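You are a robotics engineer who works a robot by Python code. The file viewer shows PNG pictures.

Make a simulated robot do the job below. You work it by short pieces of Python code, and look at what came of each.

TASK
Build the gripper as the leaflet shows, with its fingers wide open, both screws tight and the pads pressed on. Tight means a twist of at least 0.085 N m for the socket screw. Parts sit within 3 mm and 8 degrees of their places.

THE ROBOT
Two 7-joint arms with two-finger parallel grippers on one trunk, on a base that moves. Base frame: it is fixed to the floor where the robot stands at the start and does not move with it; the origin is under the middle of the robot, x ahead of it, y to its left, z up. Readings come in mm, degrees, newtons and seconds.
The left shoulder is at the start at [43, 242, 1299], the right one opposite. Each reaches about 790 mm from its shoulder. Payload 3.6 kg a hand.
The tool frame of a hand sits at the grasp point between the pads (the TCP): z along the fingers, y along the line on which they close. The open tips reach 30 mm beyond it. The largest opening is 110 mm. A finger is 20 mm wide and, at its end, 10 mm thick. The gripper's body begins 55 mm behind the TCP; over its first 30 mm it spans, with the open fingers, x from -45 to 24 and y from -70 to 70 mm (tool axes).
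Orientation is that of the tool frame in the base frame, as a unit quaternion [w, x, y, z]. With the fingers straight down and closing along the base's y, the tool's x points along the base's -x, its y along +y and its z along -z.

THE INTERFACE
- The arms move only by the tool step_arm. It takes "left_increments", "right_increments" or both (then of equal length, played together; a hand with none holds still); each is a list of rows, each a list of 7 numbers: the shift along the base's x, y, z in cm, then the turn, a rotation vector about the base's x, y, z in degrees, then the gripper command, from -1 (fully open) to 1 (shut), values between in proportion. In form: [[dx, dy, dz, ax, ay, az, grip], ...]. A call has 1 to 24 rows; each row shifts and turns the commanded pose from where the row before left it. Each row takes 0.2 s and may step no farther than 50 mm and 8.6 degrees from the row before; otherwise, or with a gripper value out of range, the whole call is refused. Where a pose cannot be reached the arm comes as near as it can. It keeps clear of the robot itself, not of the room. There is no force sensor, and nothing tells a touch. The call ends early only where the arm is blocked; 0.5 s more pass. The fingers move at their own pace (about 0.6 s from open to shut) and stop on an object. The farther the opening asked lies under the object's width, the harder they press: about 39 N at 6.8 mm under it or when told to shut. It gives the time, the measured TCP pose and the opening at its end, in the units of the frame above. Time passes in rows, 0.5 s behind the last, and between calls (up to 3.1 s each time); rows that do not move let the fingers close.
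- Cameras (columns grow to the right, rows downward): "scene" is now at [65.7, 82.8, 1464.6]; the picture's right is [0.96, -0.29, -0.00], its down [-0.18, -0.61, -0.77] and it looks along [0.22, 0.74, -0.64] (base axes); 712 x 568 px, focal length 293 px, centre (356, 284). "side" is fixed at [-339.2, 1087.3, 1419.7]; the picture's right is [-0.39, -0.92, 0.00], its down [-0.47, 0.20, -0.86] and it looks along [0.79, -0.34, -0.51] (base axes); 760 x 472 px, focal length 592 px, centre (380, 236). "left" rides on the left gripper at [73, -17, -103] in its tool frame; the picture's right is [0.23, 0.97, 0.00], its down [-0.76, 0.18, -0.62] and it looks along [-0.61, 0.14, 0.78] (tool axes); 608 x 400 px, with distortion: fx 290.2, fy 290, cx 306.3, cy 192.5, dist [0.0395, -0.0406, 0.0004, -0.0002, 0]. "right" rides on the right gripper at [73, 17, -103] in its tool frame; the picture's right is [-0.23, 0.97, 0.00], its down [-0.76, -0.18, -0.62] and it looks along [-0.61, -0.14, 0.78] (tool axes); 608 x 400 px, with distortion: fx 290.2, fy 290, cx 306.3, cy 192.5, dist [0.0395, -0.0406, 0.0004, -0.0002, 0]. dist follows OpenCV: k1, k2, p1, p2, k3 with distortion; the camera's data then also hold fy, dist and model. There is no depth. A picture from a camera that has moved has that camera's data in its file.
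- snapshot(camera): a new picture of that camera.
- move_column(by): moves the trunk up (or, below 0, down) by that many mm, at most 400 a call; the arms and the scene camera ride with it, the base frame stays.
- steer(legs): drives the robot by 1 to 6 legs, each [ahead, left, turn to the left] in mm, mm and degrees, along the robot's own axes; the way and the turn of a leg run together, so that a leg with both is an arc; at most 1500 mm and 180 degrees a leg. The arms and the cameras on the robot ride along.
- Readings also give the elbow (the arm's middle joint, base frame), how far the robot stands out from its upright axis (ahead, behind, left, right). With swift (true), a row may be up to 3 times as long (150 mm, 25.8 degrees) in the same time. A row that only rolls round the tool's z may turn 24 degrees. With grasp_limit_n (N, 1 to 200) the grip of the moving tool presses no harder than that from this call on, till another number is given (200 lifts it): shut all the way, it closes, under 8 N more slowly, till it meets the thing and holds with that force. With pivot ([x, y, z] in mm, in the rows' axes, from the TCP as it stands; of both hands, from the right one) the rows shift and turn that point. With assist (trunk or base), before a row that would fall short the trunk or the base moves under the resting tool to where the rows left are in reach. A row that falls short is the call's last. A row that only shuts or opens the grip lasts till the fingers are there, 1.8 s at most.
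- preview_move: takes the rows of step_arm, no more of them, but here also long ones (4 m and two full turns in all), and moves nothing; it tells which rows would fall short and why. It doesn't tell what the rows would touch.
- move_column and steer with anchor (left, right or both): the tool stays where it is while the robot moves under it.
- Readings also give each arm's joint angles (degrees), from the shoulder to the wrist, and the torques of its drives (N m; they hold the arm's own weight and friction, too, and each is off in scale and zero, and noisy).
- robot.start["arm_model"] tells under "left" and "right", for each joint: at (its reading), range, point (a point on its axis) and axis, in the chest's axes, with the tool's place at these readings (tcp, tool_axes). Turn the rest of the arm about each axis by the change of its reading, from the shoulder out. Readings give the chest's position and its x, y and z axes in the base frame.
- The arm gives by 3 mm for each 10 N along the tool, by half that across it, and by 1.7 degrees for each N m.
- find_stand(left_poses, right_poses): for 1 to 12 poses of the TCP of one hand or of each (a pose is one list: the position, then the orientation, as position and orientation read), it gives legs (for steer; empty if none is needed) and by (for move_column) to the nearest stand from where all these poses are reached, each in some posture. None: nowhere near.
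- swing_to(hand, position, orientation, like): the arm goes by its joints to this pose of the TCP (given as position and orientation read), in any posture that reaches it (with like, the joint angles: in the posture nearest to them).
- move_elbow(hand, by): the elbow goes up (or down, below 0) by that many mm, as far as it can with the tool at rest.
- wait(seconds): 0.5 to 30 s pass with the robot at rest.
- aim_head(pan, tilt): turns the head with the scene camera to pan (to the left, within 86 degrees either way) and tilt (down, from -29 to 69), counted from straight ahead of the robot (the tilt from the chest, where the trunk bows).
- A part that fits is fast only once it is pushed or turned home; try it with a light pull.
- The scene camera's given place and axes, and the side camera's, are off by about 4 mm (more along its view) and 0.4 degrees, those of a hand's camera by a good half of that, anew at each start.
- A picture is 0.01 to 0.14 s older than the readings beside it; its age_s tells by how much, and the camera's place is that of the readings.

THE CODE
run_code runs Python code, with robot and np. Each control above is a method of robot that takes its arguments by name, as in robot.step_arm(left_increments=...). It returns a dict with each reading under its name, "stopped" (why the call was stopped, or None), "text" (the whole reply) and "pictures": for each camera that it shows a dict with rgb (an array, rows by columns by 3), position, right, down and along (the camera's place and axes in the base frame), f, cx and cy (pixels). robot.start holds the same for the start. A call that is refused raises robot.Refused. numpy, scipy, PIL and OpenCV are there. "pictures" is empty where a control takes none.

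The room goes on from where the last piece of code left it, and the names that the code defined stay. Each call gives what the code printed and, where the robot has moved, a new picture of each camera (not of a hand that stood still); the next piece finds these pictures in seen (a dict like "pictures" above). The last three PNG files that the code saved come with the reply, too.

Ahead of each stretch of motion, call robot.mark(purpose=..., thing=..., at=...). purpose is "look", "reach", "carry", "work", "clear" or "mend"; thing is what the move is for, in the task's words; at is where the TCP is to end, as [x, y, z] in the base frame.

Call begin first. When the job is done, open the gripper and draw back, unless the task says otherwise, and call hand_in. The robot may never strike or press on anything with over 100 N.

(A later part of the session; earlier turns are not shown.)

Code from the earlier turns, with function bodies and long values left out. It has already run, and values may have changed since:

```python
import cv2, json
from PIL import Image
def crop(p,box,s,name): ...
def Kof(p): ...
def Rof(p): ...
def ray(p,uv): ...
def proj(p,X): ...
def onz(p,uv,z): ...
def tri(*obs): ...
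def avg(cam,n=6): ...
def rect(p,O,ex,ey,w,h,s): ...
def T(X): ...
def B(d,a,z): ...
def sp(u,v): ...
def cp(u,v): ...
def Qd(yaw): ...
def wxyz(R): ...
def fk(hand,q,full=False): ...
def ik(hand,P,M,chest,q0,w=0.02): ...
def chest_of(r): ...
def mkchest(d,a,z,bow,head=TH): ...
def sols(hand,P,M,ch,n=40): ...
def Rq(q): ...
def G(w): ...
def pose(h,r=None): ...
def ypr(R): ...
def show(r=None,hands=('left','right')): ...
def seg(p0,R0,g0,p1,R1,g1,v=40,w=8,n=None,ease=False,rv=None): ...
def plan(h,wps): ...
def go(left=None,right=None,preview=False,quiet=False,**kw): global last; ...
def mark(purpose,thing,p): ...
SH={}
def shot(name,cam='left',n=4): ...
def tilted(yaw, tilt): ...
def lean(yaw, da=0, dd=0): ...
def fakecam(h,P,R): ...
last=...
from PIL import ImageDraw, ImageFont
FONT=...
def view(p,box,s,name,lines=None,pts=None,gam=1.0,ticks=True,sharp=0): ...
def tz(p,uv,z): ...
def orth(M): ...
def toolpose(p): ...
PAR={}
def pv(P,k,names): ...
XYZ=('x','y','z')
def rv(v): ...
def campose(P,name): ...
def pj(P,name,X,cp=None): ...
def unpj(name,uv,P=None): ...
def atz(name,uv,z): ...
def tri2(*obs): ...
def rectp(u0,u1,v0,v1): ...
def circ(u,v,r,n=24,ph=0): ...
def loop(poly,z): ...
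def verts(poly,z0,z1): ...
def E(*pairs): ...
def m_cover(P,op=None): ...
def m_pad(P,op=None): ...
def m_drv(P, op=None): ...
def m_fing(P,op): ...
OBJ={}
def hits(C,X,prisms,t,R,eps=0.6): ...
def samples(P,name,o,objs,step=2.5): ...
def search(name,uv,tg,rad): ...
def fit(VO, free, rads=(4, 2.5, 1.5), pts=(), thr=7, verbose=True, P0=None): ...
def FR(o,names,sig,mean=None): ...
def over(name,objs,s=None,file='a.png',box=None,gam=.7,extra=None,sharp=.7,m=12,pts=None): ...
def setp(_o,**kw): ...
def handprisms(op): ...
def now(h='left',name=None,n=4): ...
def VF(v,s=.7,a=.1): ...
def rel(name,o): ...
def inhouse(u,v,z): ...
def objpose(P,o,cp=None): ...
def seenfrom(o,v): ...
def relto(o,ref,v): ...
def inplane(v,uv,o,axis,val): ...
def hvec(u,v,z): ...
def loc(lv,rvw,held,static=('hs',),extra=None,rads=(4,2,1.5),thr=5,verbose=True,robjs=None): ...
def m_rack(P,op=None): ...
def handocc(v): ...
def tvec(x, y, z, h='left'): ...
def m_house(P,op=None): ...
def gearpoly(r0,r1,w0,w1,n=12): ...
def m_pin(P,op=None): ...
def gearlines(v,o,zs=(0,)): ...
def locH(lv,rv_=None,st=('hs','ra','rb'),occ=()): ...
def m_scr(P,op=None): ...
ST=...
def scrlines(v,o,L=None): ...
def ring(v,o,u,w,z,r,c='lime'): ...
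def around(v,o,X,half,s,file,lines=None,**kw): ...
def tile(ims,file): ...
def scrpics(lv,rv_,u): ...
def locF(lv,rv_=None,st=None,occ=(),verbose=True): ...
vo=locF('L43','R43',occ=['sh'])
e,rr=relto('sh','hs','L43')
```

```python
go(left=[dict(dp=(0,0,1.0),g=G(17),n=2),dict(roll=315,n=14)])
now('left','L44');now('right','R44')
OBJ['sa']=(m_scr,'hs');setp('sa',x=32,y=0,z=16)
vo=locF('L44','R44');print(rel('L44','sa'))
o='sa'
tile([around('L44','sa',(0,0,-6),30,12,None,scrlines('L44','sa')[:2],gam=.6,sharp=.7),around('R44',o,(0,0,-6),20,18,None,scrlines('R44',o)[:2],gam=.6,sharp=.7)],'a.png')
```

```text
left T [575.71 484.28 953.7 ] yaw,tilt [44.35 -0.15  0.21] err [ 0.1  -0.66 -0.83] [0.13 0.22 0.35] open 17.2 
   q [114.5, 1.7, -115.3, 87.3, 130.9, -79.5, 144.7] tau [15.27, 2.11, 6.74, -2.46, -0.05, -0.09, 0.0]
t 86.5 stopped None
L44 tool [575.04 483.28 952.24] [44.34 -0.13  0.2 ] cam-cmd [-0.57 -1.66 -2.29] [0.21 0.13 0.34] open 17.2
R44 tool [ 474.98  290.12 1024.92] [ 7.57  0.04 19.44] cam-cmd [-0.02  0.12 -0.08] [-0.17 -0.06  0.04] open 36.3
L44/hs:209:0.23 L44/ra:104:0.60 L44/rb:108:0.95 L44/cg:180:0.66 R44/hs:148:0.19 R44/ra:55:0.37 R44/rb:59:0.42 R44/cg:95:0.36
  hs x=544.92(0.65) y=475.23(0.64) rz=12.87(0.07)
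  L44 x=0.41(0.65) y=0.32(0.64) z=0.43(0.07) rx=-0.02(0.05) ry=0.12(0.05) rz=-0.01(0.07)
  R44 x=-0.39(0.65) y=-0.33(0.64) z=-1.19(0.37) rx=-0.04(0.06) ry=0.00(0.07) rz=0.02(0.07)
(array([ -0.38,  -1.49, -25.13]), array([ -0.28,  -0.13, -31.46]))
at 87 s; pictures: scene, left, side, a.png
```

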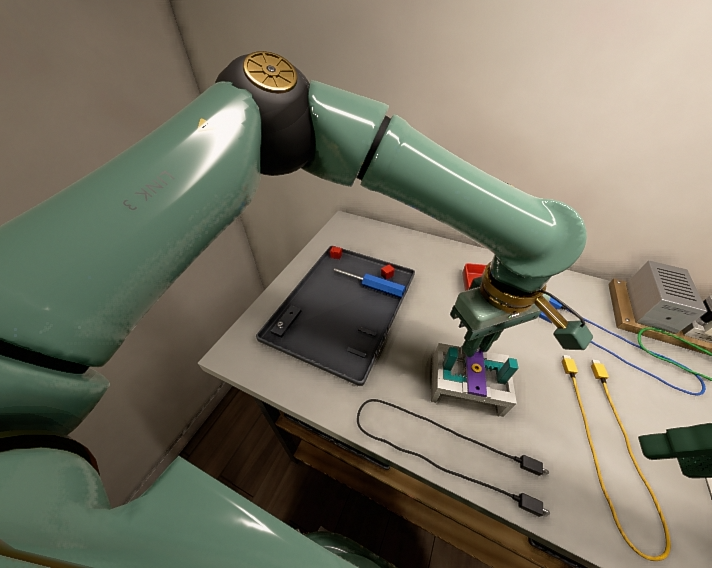

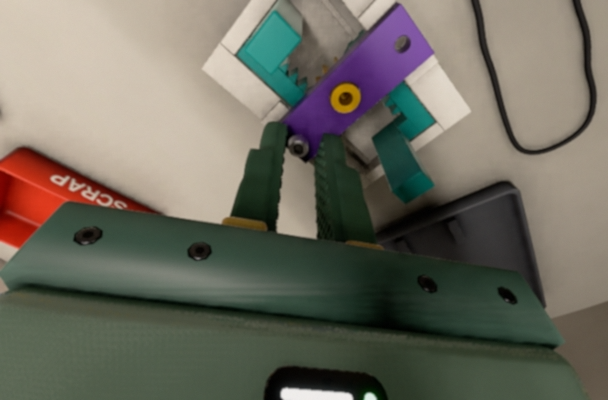

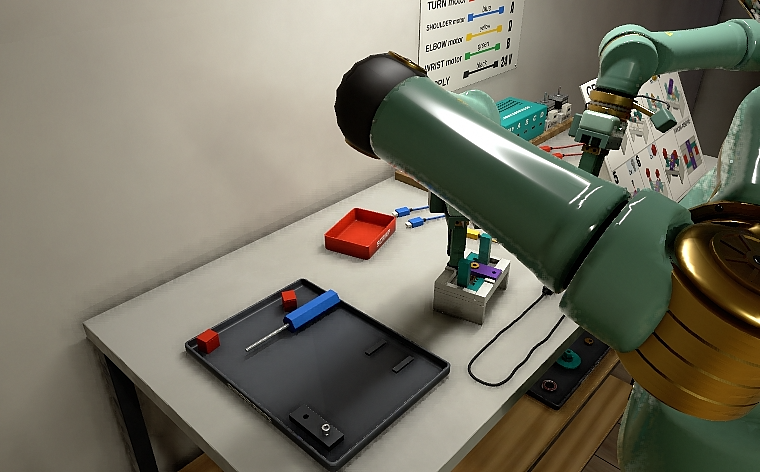

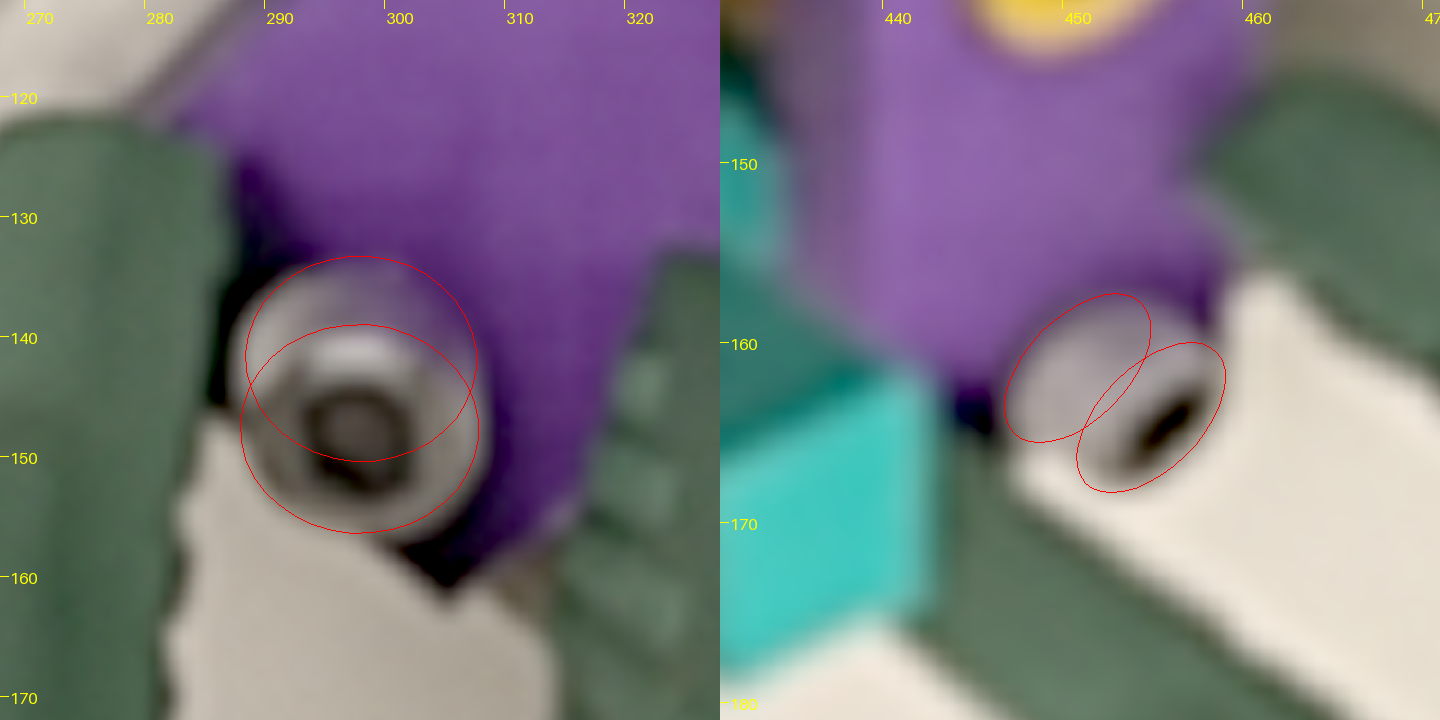

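```python
go(left=[dict(dp=tvec(-.3,-1.1,.5),n=1),dict(g=1,n=1)],quiet=True)
go(left=[dict(dp=(0,0,-1.8),roll=-5,n=1),dict(roll=-154,n=7),dict(dp=(0,0,-.6),roll=-6,n=1),dict(roll=-154,n=7)])
now('left','L45');now('right','R45')
vo=locF('L45','R45');print(rel('L45','sa'))
def headfit(lv,rv_,o):
    vo={lv:[o],rv_:[o,handocc(lv)]};fit(vo,{o+'.z':2},rads=(2.5,1.5),thr=4)
tile([around('L45','sa',(0,0,-6),30,12,None,scrlines('L45','sa')[:2],gam=.6,sharp=.7),around('R45',o,(0,0,-6),20,18,None,scrlines('R45',o)[:2],gam=.6,sharp=.7)],'a.png')
```

```text
left T [577.52 483.91 952.8 ] yaw,tilt [84.92  0.2   0.12] err [ 1.36 -0.04  0.17] [ 0.19 -0.13 -0.08] open 8.8 
   q [74.4, 2.0, -65.8, 87.1, 117.8, -141.9, -145.4] tau [13.18, -2.9, 5.2, 1.76, 0.02, 0.07, 0.0]
t 91.1 stopped None
L45 tool [577.42 483.23 951.97] [84.99  0.12  0.07] cam-cmd [ 1.26 -0.71 -0.66] [ 0.07 -0.12 -0.01] open 8.8
R45 tool [ 474.69  290.27 1025.17] [ 7.56  0.08 19.44] cam-cmd [-0.31  0.27  0.17] [-0.17 -0.1   0.03] open 36.3
L45/hs:279:0.36 L45/ra:98:0.85 L45/rb:47:0.80 L45/cg:149:0.49 R45/hs:149:0.21 R45/ra:54:0.34 R45/rb:55:0.30 R45/cg:86:0.37
  hs x=546.05(0.65) y=476.86(0.64) rz=11.24(0.07)
  L45 x=-0.17(0.65) y=0.12(0.64) z=0.24(0.10) rx=-0.07(0.04) ry=0.03(0.07) rz=0.01(0.07)
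  R45 x=0.12(0.65) y=-0.20(0.64) z=-1.11(0.37) rx=-0.06(0.06) ry=-0.01(0.07) rz=-0.02(0.07)
(array([ -0.24,  -0.17, -24.69]), array([  0.07,   0.07, -73.76]))
at 91 s; pictures: scene, left, side, a.png
```

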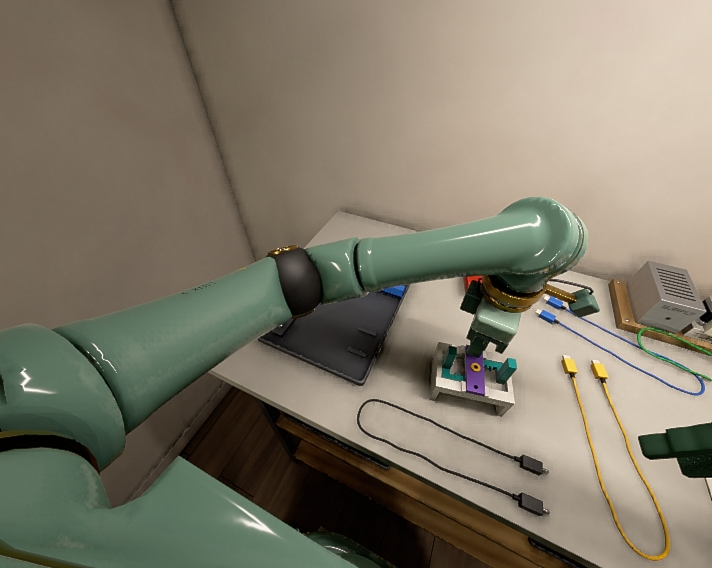

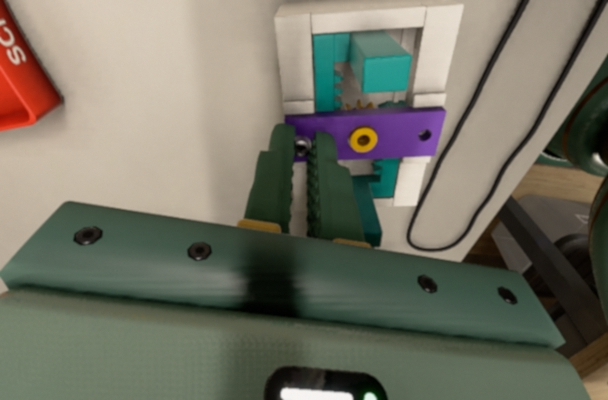

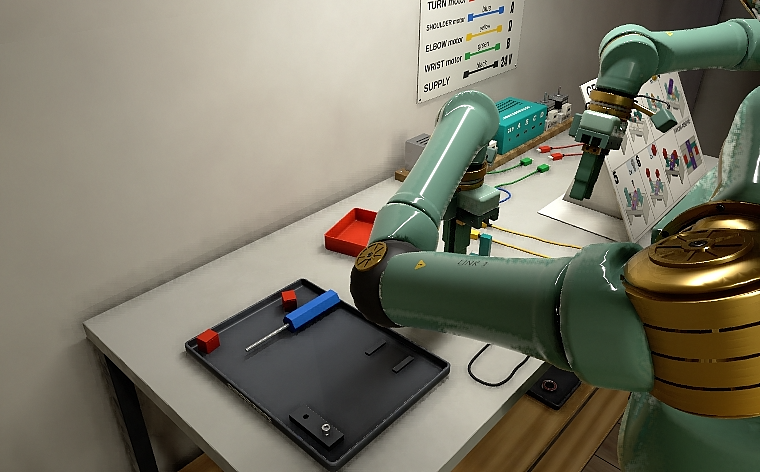

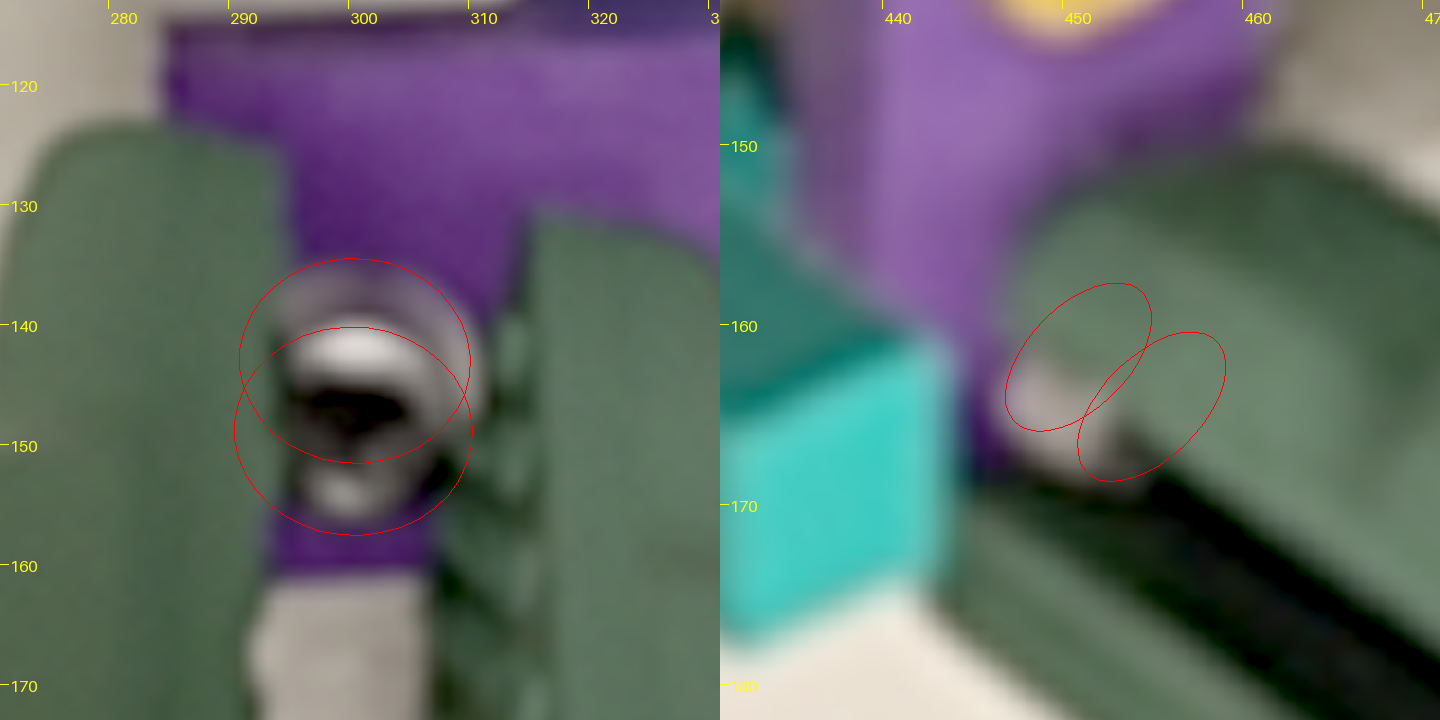

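```python
go(left=[dict(dp=(0,0,1.2),g=G(17),n=2),dict(roll=319,n=14)])
now('left','L46');now('right','R46')
vo=locF('L46','R46');print(rel('L46','sa'))
HSP={}
def hsrect(v,uc,vc,z,half=12,s=25,hs=None):
    # picture of view v, laid on the plane z of the housing
    P=dict(PAR);P.update(hs or {});t,R=objpose(P,'hs');g=(np.arange(int(2*half*s))/s-half)
    vv,uu=np.meshgrid(vc-g,uc-g);X=np.c_[uu.ravel(),vv.ravel(),np.full(uu.size,z)]@R.T+t
    uv=pj(P,v,X).astype('f4');src=SH[v]['rgb'].astype('f4');src=src+.8*(src-cv2.GaussianBlur(src,(0,0),1.2))
    im=cv2.remap(src,uv[:,0].reshape(uu.shape),uv[:,1].reshape(uu.shape),cv2.INTER_CUBIC)
    I=Image.fromarray((255*(np.clip(im,0,255)/255)**.65).astype(np.uint8));D=ImageDraw.Draw(I);c=half*s
    D.ellipse([c-5*s,c-5*s,c+5*s,c+5*s],outline='red');D.line([c-6,c,c+6,c],fill='red');D.line([c,c-6,c,c+6],fill='red');D.text((4,4),f'{v} z={z}',fill='yellow',font=FONT)
    return I
h44={'hs.x':544.92,'hs.y':475.23,'hs.rz':12.87}
tile([hsrect('L44',32,0,16,hs=h44),hsrect('L46',32,0,16)],'a.png')
tile([hsrect('R44',32,0,16,hs=h44),hsrect('R46',32,0,16)],'b.png')
```

```text
left T [575.43 482.44 951.5 ] yaw,tilt [44.1   0.09  0.13] err [-0.73 -1.51 -2.33] [ 0.16 -0.03  0.1 ] open 16.9 
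   q [115.1, 1.0, -116.3, 87.0, 131.3, -78.2, 144.0] tau [14.75, 2.28, 6.49, -2.56, 0.06, -0.09, 0.0]
t 95.0 stopped None
L46 tool [574.88 482.72 951.89] [44.23  0.01  0.17] cam-cmd [-1.28 -1.23 -1.94] [ 0.17 -0.01  0.23] open 16.9
R46 tool [ 474.95  290.03 1024.92] [ 7.57  0.05 19.44] cam-cmd [-0.05  0.03 -0.08] [-0.17 -0.06  0.03] open 36.3
L46/hs:215:0.22 L46/ra:107:1.38 L46/rb:105:0.71 L46/cg:179:0.62 R46/hs:150:0.20 R46/ra:54:0.32 R46/rb:57:0.48 R46/cg:91:0.31
  hs x=545.28(0.65) y=477.30(0.64) rz=11.26(0.07)
  L46 x=0.68(0.65) y=-0.30(0.64) z=-0.83(0.08) rx=-0.07(0.06) ry=0.12(0.05) rz=0.00(0.07)
  R46 x=-0.64(0.65) y=0.28(0.64) z=-1.02(0.37) rx=-0.04(0.06) ry=0.00(0.07) rz=0.02(0.07)
(array([  1.58,  -0.03, -23.53]), array([ -0.14,  -0.06, -32.98]))
at 95 s; pictures: scene, left, side, a.png, b.png
```

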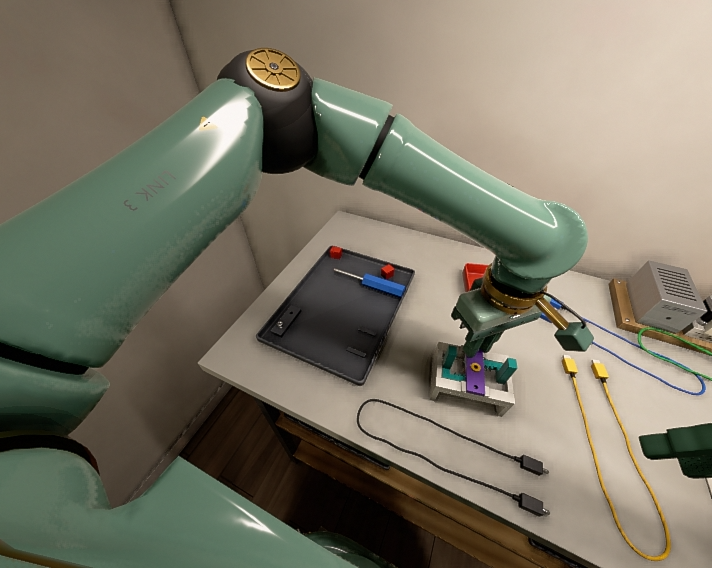

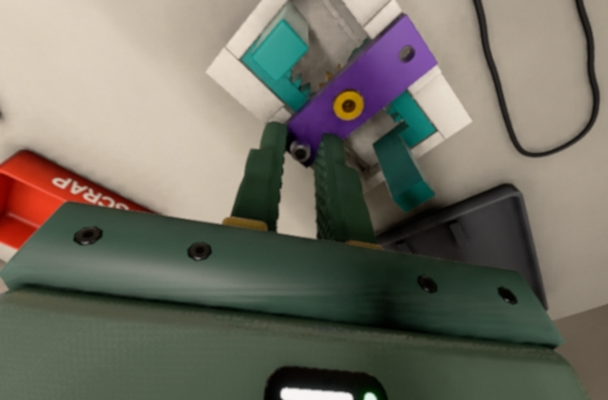

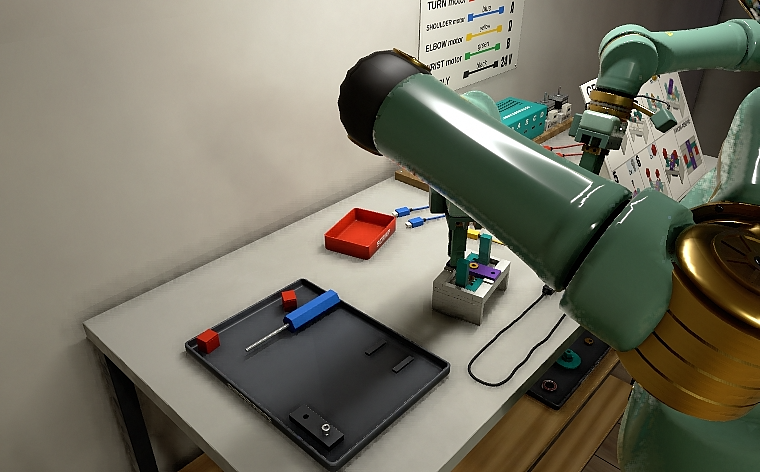

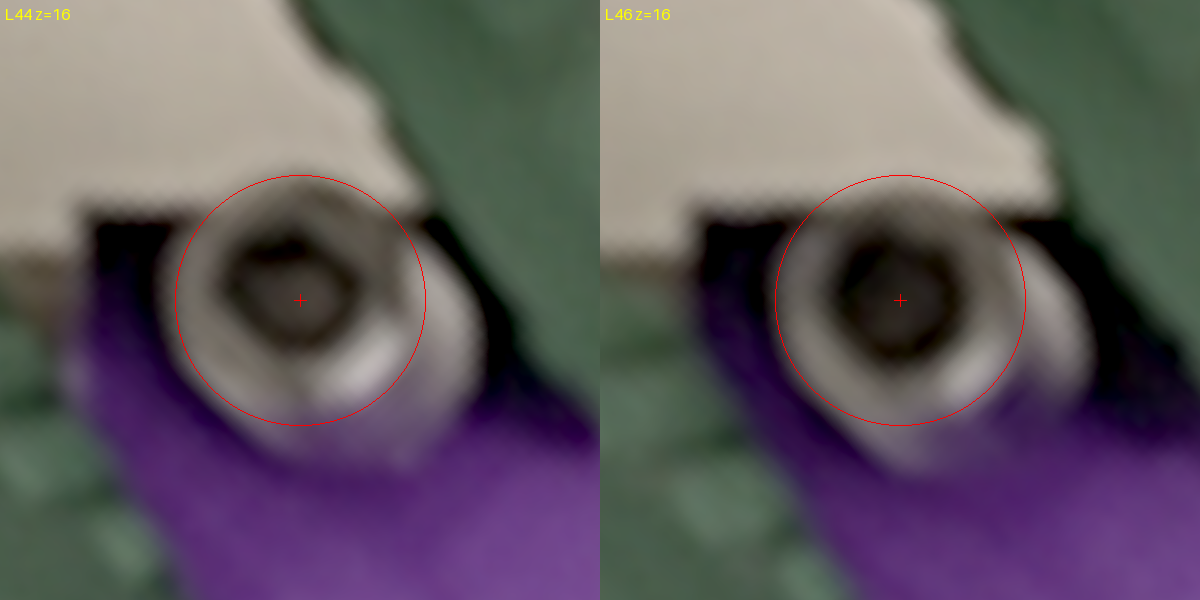

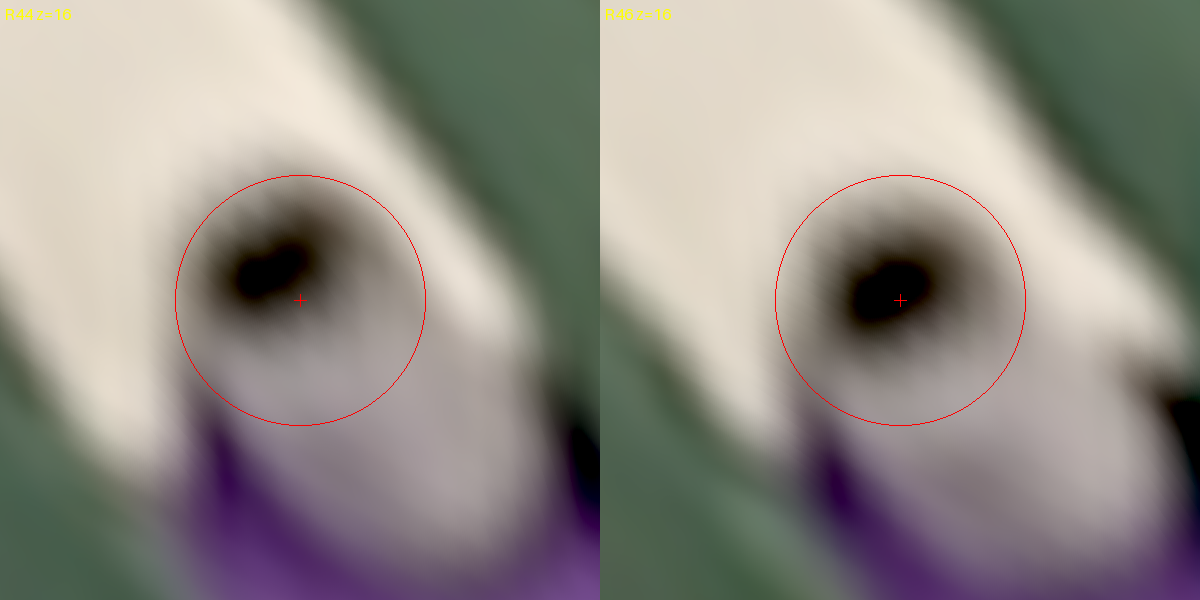

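```python
NV=[47]
def look2(left=True,right=True):
    k=NV[0];NV[0]+=1;a=b=None
    if left: a=now('left','L%d'%k)
    if right: b=now('right','R%d'%k)
    HSP[k]=None;return a,b
def stroke(lv,o,deg,grip=-25.2):
    e,_=rel(lv,o);print('offset',e)
    go(left=[dict(dp=tvec(.7*e[0],.7*e[1],e[2]-grip),n=1),dict(g=1,n=1)],quiet=True)
    h=(deg-11)/2;n=int(np.ceil(h/23.5))
    go(left=[dict(dp=(0,0,-1.6),roll=-5,n=1),dict(roll=-h,n=n),dict(dp=(0,0,-deg/360*.8),roll=-6,n=1),dict(roll=-h,n=n)])
    PAR[o+'.z']-=deg/360
def windback(deg):
    go(left=[dict(dp=(0,0,1.6),g=G(17),n=2),dict(roll=deg,n=int(np.ceil(deg/23.5)))],quiet=True)
    a,b=look2();locF(a,b,verbose=False);print('housing',pv(PAR,'hs',('x','y','rz')));return a,b
setp('sa',z=16.15)
stroke('L46','sa',325);a,b=windback(325)
im1=[hsrect(a,32,0,round(PAR['sa.z'],2)),hsrect(b,32,0,round(PAR['sa.z'],2))]
stroke(a,'sa',325);a,b=windback(325)
im2=[hsrect(a,32,0,round(PAR['sa.z'],2)),hsrect(b,32,0,round(PAR['sa.z'],2))]
tile(im1,'a.png');tile(im2,'b.png');print(rel(a,'sa'))
```

```text
offset [  1.58  -0.03 -23.38]
left T [577.46 485.47 952.7 ] yaw,tilt [78.61  0.21 -0.15] err [ 0.49  0.77 -0.63] [-0.05 -0.25 -0.39] open 8.0 
   q [73.6, 1.8, -64.5, 87.2, 118.1, -143.6, -150.9] tau [12.13, -2.47, 4.56, 1.04, -0.33, -0.16, 0.05]
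t 99.6 stopped None
L47 tool [576.78 482.93 953.5 ] [44.42  0.07  0.05] cam-cmd [-0.18 -1.77 -1.43] [ 0.05 -0.07  0.42] open 16.9
R47 tool [ 474.96  290.02 1024.92] [ 7.56  0.05 19.44] cam-cmd [-0.04  0.02 -0.08] [-0.17 -0.06  0.03] open 36.3
housing [546.22 478.27  10.39]
offset [  1.36   0.2  -25.39]
left T [577.89 486.92 951.9 ] yaw,tilt [78.61  0.25  0.26] err [ 0.34  1.46 -0.52] [ 0.34 -0.12 -0.39] open 9.2 
   q [73.7, 2.1, -65.1, 87.3, 117.7, -142.9, -151.5] tau [12.87, -3.15, 5.3, 1.82, 0.18, 0.07, 0.02]
t 108.5 stopped None
L48 tool [579.26 483.2  950.7 ] [44.39 -0.17  0.19] cam-cmd [ 1.71 -2.27 -3.32] [0.19 0.16 0.39] open 17.2
R48 tool [ 474.92  289.93 1024.93] [ 7.56  0.05 19.44] cam-cmd [-0.08 -0.07 -0.07] [-0.17 -0.07  0.03] open 36.3
housing [546.8  479.81   9.5 ]
(array([  0.77,   1.27, -25.21]), array([ -0.21,  -0.16, -34.85]))
at 112 s; pictures: scene, side, a.png, b.png
```

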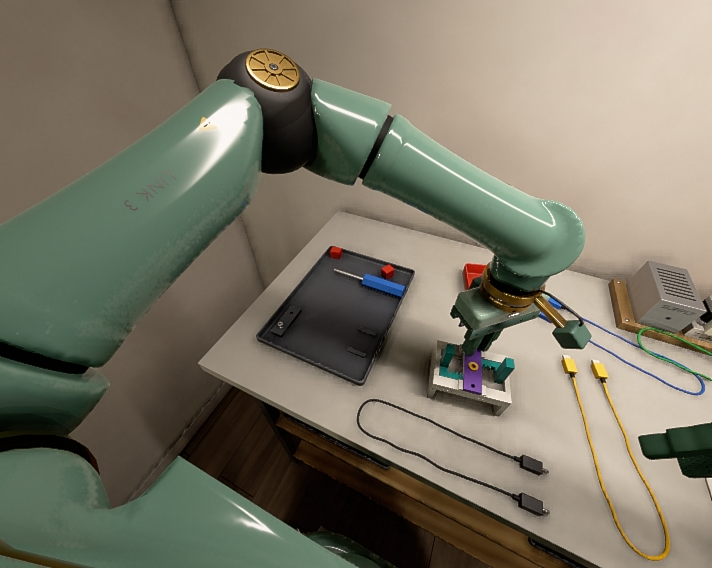

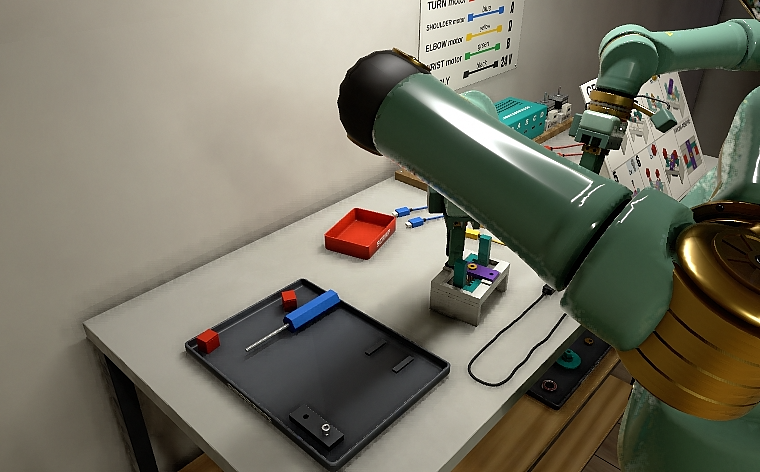

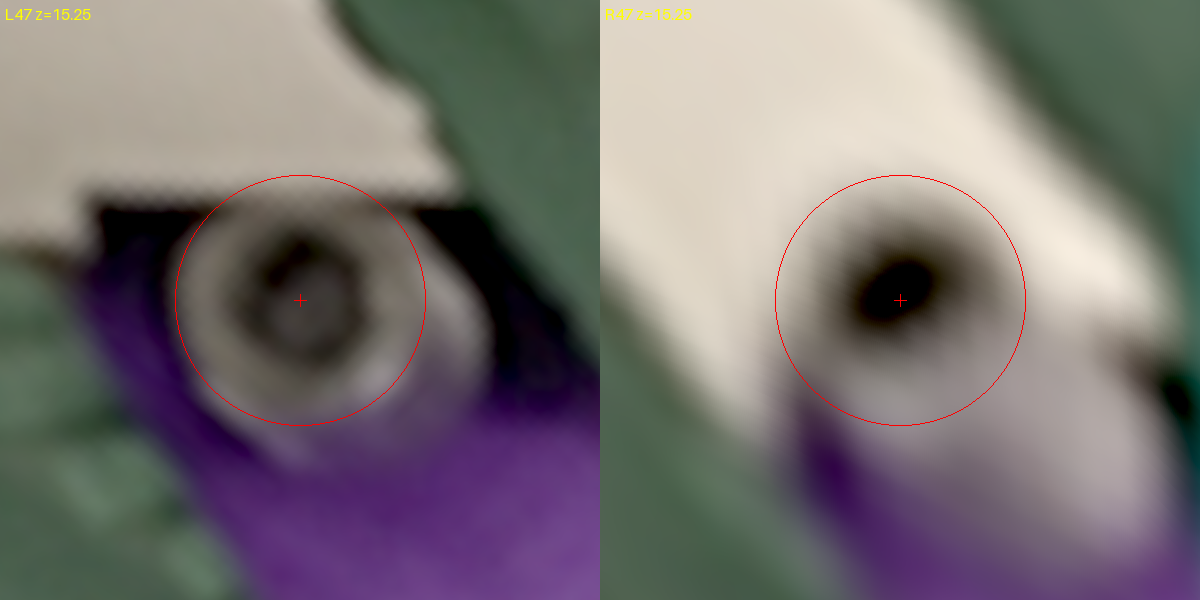

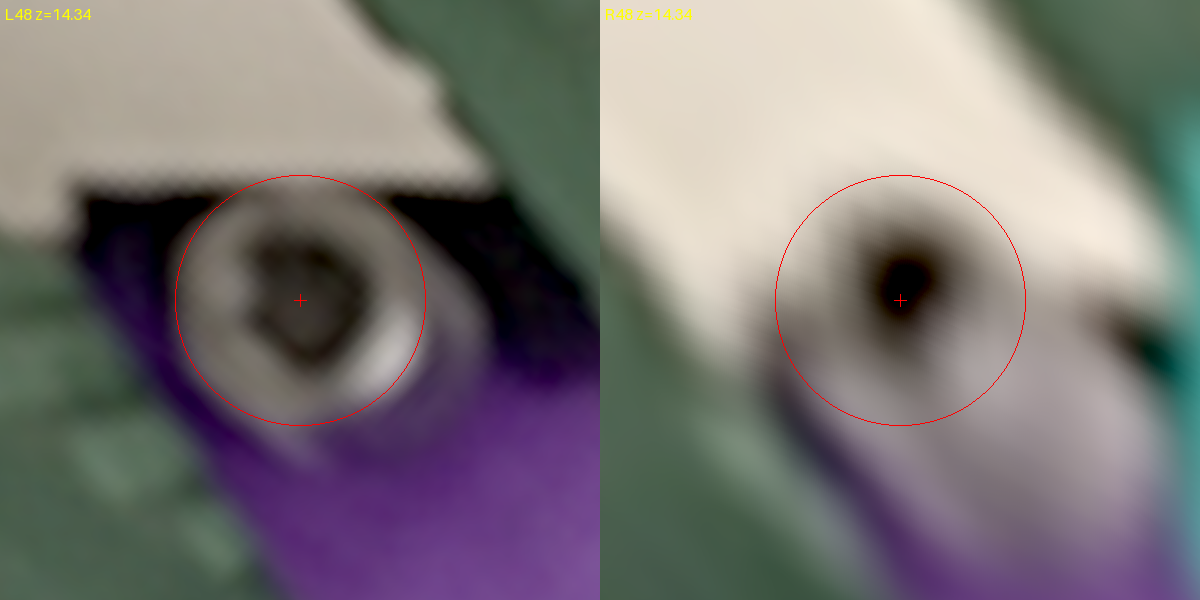

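```python
stroke('L48','sa',140)
a,b=look2();locF(a,b,verbose=False);print('housing',pv(PAR,'hs',('x','y','rz')),rel(a,'sa'))
```

```text
offset [  0.77   1.27 -25.21]
left T [576.5 487.  952.2] yaw,tilt [-96.07  -0.14  -0.21] err [-0.82  0.53  0.1 ] [-0.25  0.04 -0.07] open 8.8 
   q [96.4, 6.7, -93.2, 87.4, 120.6, -104.3, 16.9] tau [13.93, -0.58, 6.12, -0.41, -0.12, -0.17, -0.03]
t 115.6 stopped None
L49 tool [577.02 485.25 951.05] [-96.12  -0.15  -0.29] cam-cmd [-0.31 -1.23 -1.05] [-0.29  0.15 -0.12] open 8.8
R49 tool [ 474.82  289.88 1025.05] [ 7.55  0.07 19.45] cam-cmd [-0.18 -0.12  0.05] [-0.16 -0.08  0.02] open 36.3
housing [545.47 481.46   7.72] (array([ -0.47,   0.03, -25.43]), array([  0.32,   0.03, 103.85]))
at 116 s; pictures: scene, left, side
```

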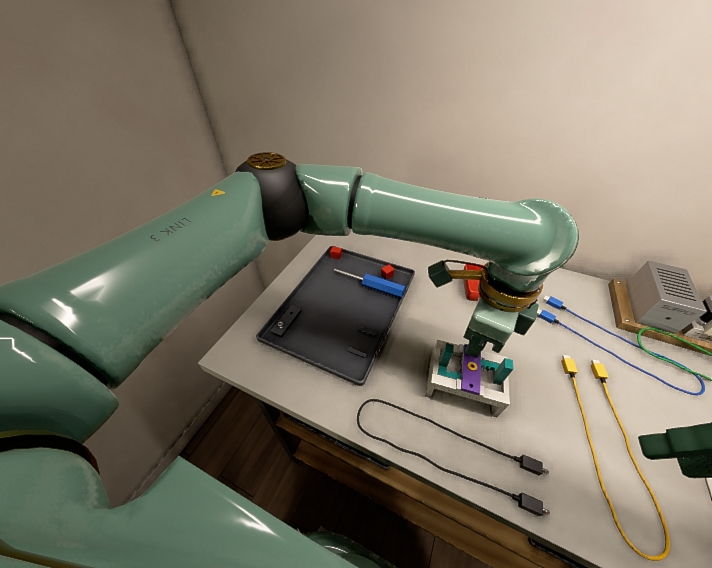

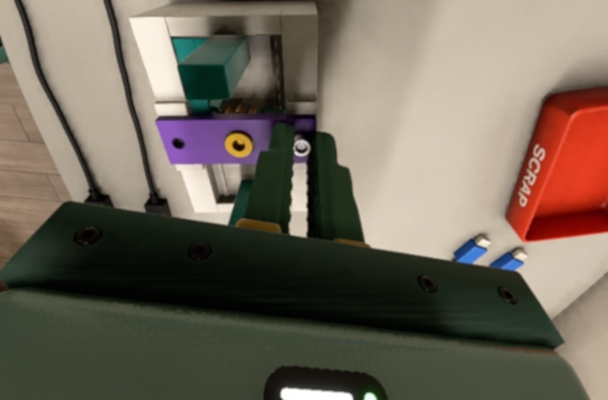

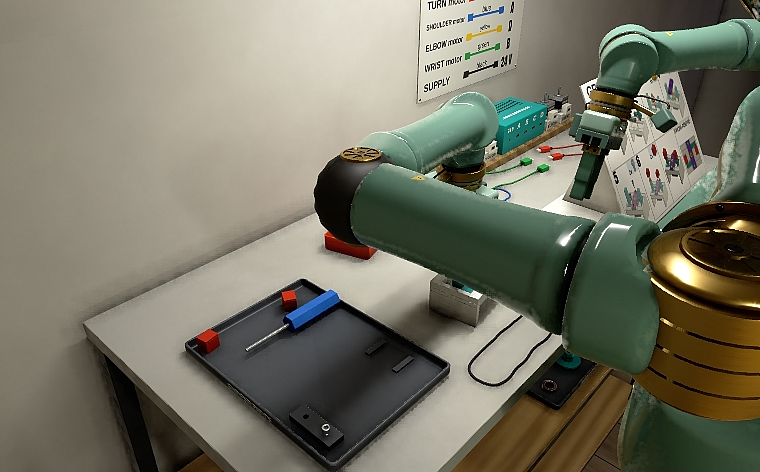

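```python
def edgescore(v,objs):
    tot=0;n=0
    for o in objs:
        if o[0]=='~': continue
        I,F,uv,tg=samples(PAR,v,o,[x.lstrip('~') for x in objs],step=5)
        if len(I)==0: continue
        off,g,nr=search(v,uv,tg,2.5);tot+=np.sum(np.clip(g/15,0,1)*np.exp(-.5*(off/1.5)**2));n+=len(I)
    return tot/max(n,1)
def spinscan(v,u,rng_):
    c=inhouse(u,0,0);r0=PAR['hs.rz'];best=[]
    for d in rng_:
        a=np.radians(r0+d);setp('hs',x=c[0]-u*np.cos(a),y=c[1]-u*np.sin(a),rz=r0+d);best.append(edgescore(v,['hs','cg']))
    d=rng_[int(np.argmax(best))];a=np.radians(r0+d);setp('hs',x=c[0]-u*np.cos(a),y=c[1]-u*np.sin(a),rz=r0+d);return d
def toseat(o,u,maxsteps=10,step=15):
    for i in range(maxsteps):
        r0=PAR['hs.rz']
        go(left=[dict(roll=-step,n=1)],quiet=True);PAR[o+'.z']-=step/360
        k=NV[0];NV[0]+=1;a='L%d'%k;b='R%d'%k;shot(a,'left',2);shot(b,'right',2)
        spinscan(a,u,np.arange(-step-1,1.1,1.));locF(a,b,verbose=False)
        print(a,'housing',pv(PAR,'hs',('x','y','rz')),'tau7',last['left_joint torques'][6],'q7',last['left_joint angles'][6],'open',last['left_opening'],'yaw',ypr(pose('left')[1])[0])
        if r0-PAR['hs.rz']>2 or last['left_joint angles'][6]<-150 or last['left_joint torques'][6]<-.09: break
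    return a,b
a,b=toseat('sa',32,maxsteps=8)
tile([hsrect(a,32,0,round(PAR['sa.z'],2)),hsrect(b,32,0,round(PAR['sa.z'],2))],'a.png')
```

```text
L50 housing [546.08 482.59   6.66] tau7 -0.04 q7 3.1 open 8.9 yaw -111.06046244181789
L51 housing [546.32 486.17   0.98] tau7 -0.05 q7 -10.6 open 8.9 yaw -126.06911106743262
at 117 s; pictures: scene, left, side, a.png
```

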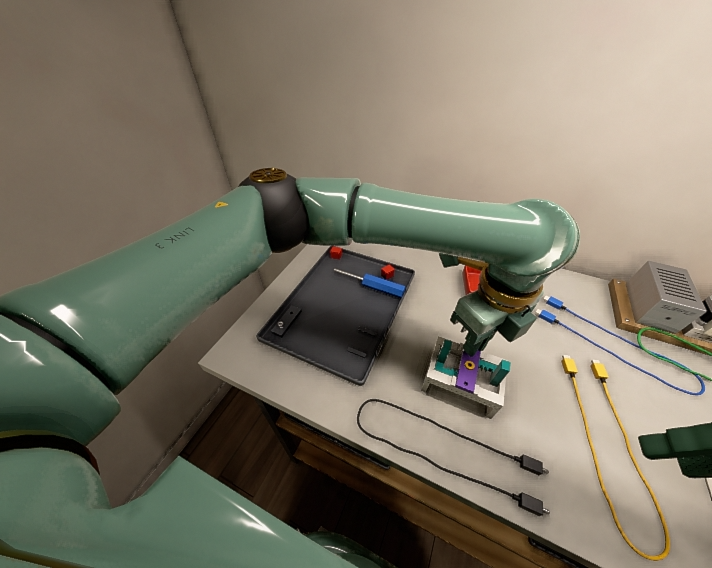

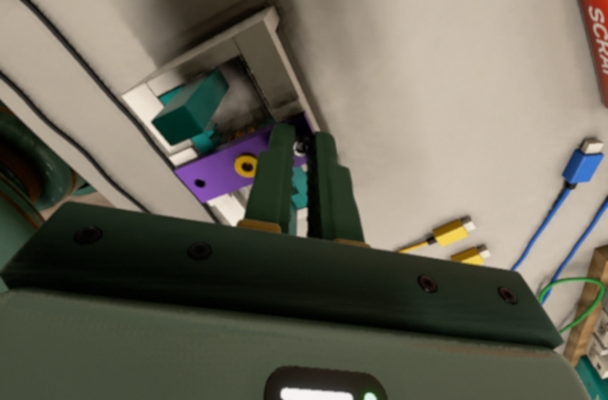

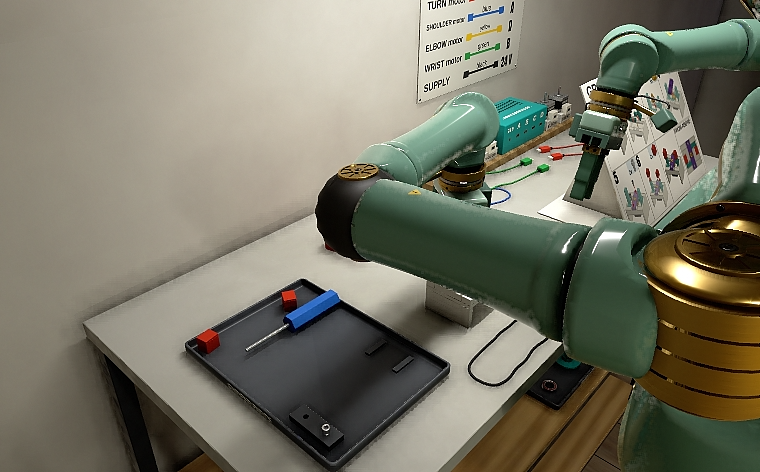

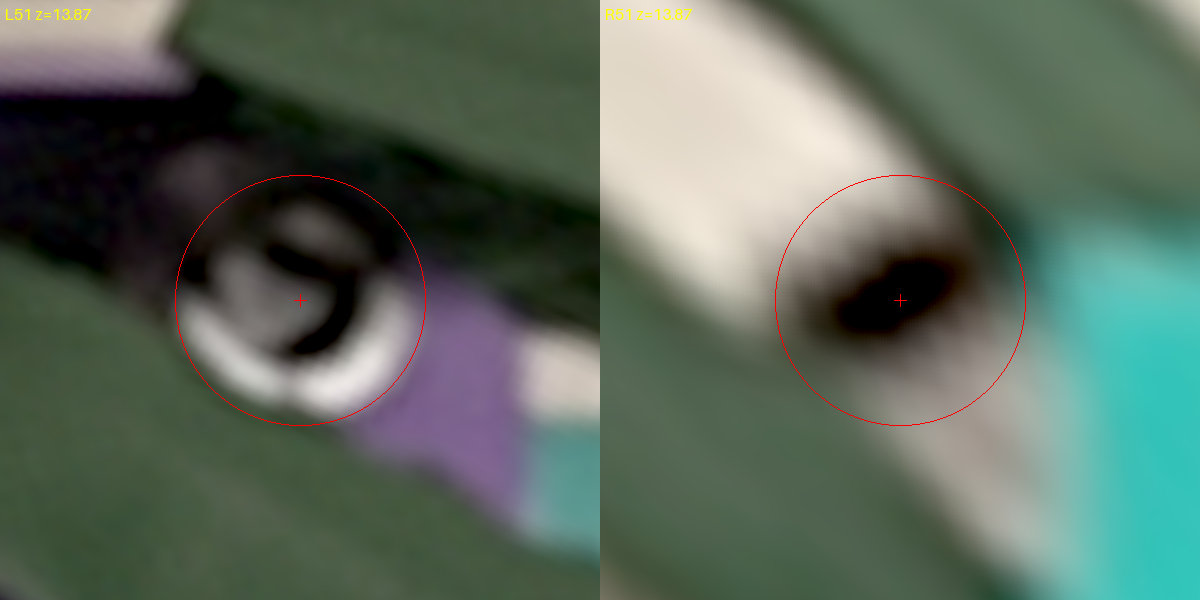

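```python
setp('sa',z=13.9)
mark("clear","first screw",inhouse(32,0,90))
go(left=[dict(dp=(0,0,1.6),g=G(18),n=2),dict(dp=(0,0,30),g=G(22),n=1)],quiet=True)
s2=pv(PAR,'s2',XYZ)
mark("reach","second screw",s2+[0,0,25])
wp=[dict(dp=(-3,12,26),roll=6,n=1),dict(p=(545,640,1000),roll=14,n=4,g=G(24)),dict(p=(510,795,965),roll=14,n=4),dict(p=s2+[0,0,62],yaw=-90,n=1),dict(p=s2+[0,0,44],n=2)]
go(left=wp)
a,b=look2()
fit({a:['s2']},VF(a,1.0,.1),rads=(4,2,1.5),thr=5);print(rel(a,'s2'))
over(a,['s2','fl'],file='a.png',gam=.6)
fr={'hs.x':4,'hs.y':4,'hs.rz':5,**VF(b,.7,.08)};fit({b:list(ST)},fr,thr=4)
over(b,list(ST)+['sa'],file='b.png')
```

```text
left T [508.25 822.08 922.3 ] yaw,tilt [-90.06  -0.19  -0.12] err [ 0.44  1.46 -2.43] [-0.19  0.12 -0.06] open 23.5 
   q [88.9, 69.2, -91.3, 123.7, 112.1, -100.1, -4.8] tau [9.58, 1.38, 6.3, -0.12, -0.1, 0.11, 0.02]
t 120.9 stopped None
L52 tool [510.8  820.86 921.75] [-90.1   -0.13  -0.07] cam-cmd [ 2.99  0.24 -2.99] [-0.07  0.13 -0.1 ] open 23.5
R52 tool [ 474.97  290.24 1025.03] [ 7.56  0.06 19.43] cam-cmd [-0.03  0.24  0.03] [-0.17 -0.08  0.03] open 36.3
L52/s2:20:0.55
  L52 x=-0.79(0.18) y=0.65(0.47) z=0.03(0.87) rx=0.00(0.10) ry=0.01(0.10) rz=-0.00(0.10)
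(array([  0.85,  -2.1 , -41.05]), array([ 0.16, -0.05, 90.1 ]))
R52/hs:161:0.20 R52/ra:56:0.22 R52/rb:59:0.46 R52/cg:98:0.26
  hs x=545.67(0.76) y=485.82(0.73) rz=1.22(0.11)
  R52 x=0.02(0.69) y=0.01(0.69) z=-0.89(0.35) rx=-0.09(0.06) ry=0.05(0.06) rz=-0.00(0.08)
at 121 s; pictures: scene, left, side, a.png, b.png
```

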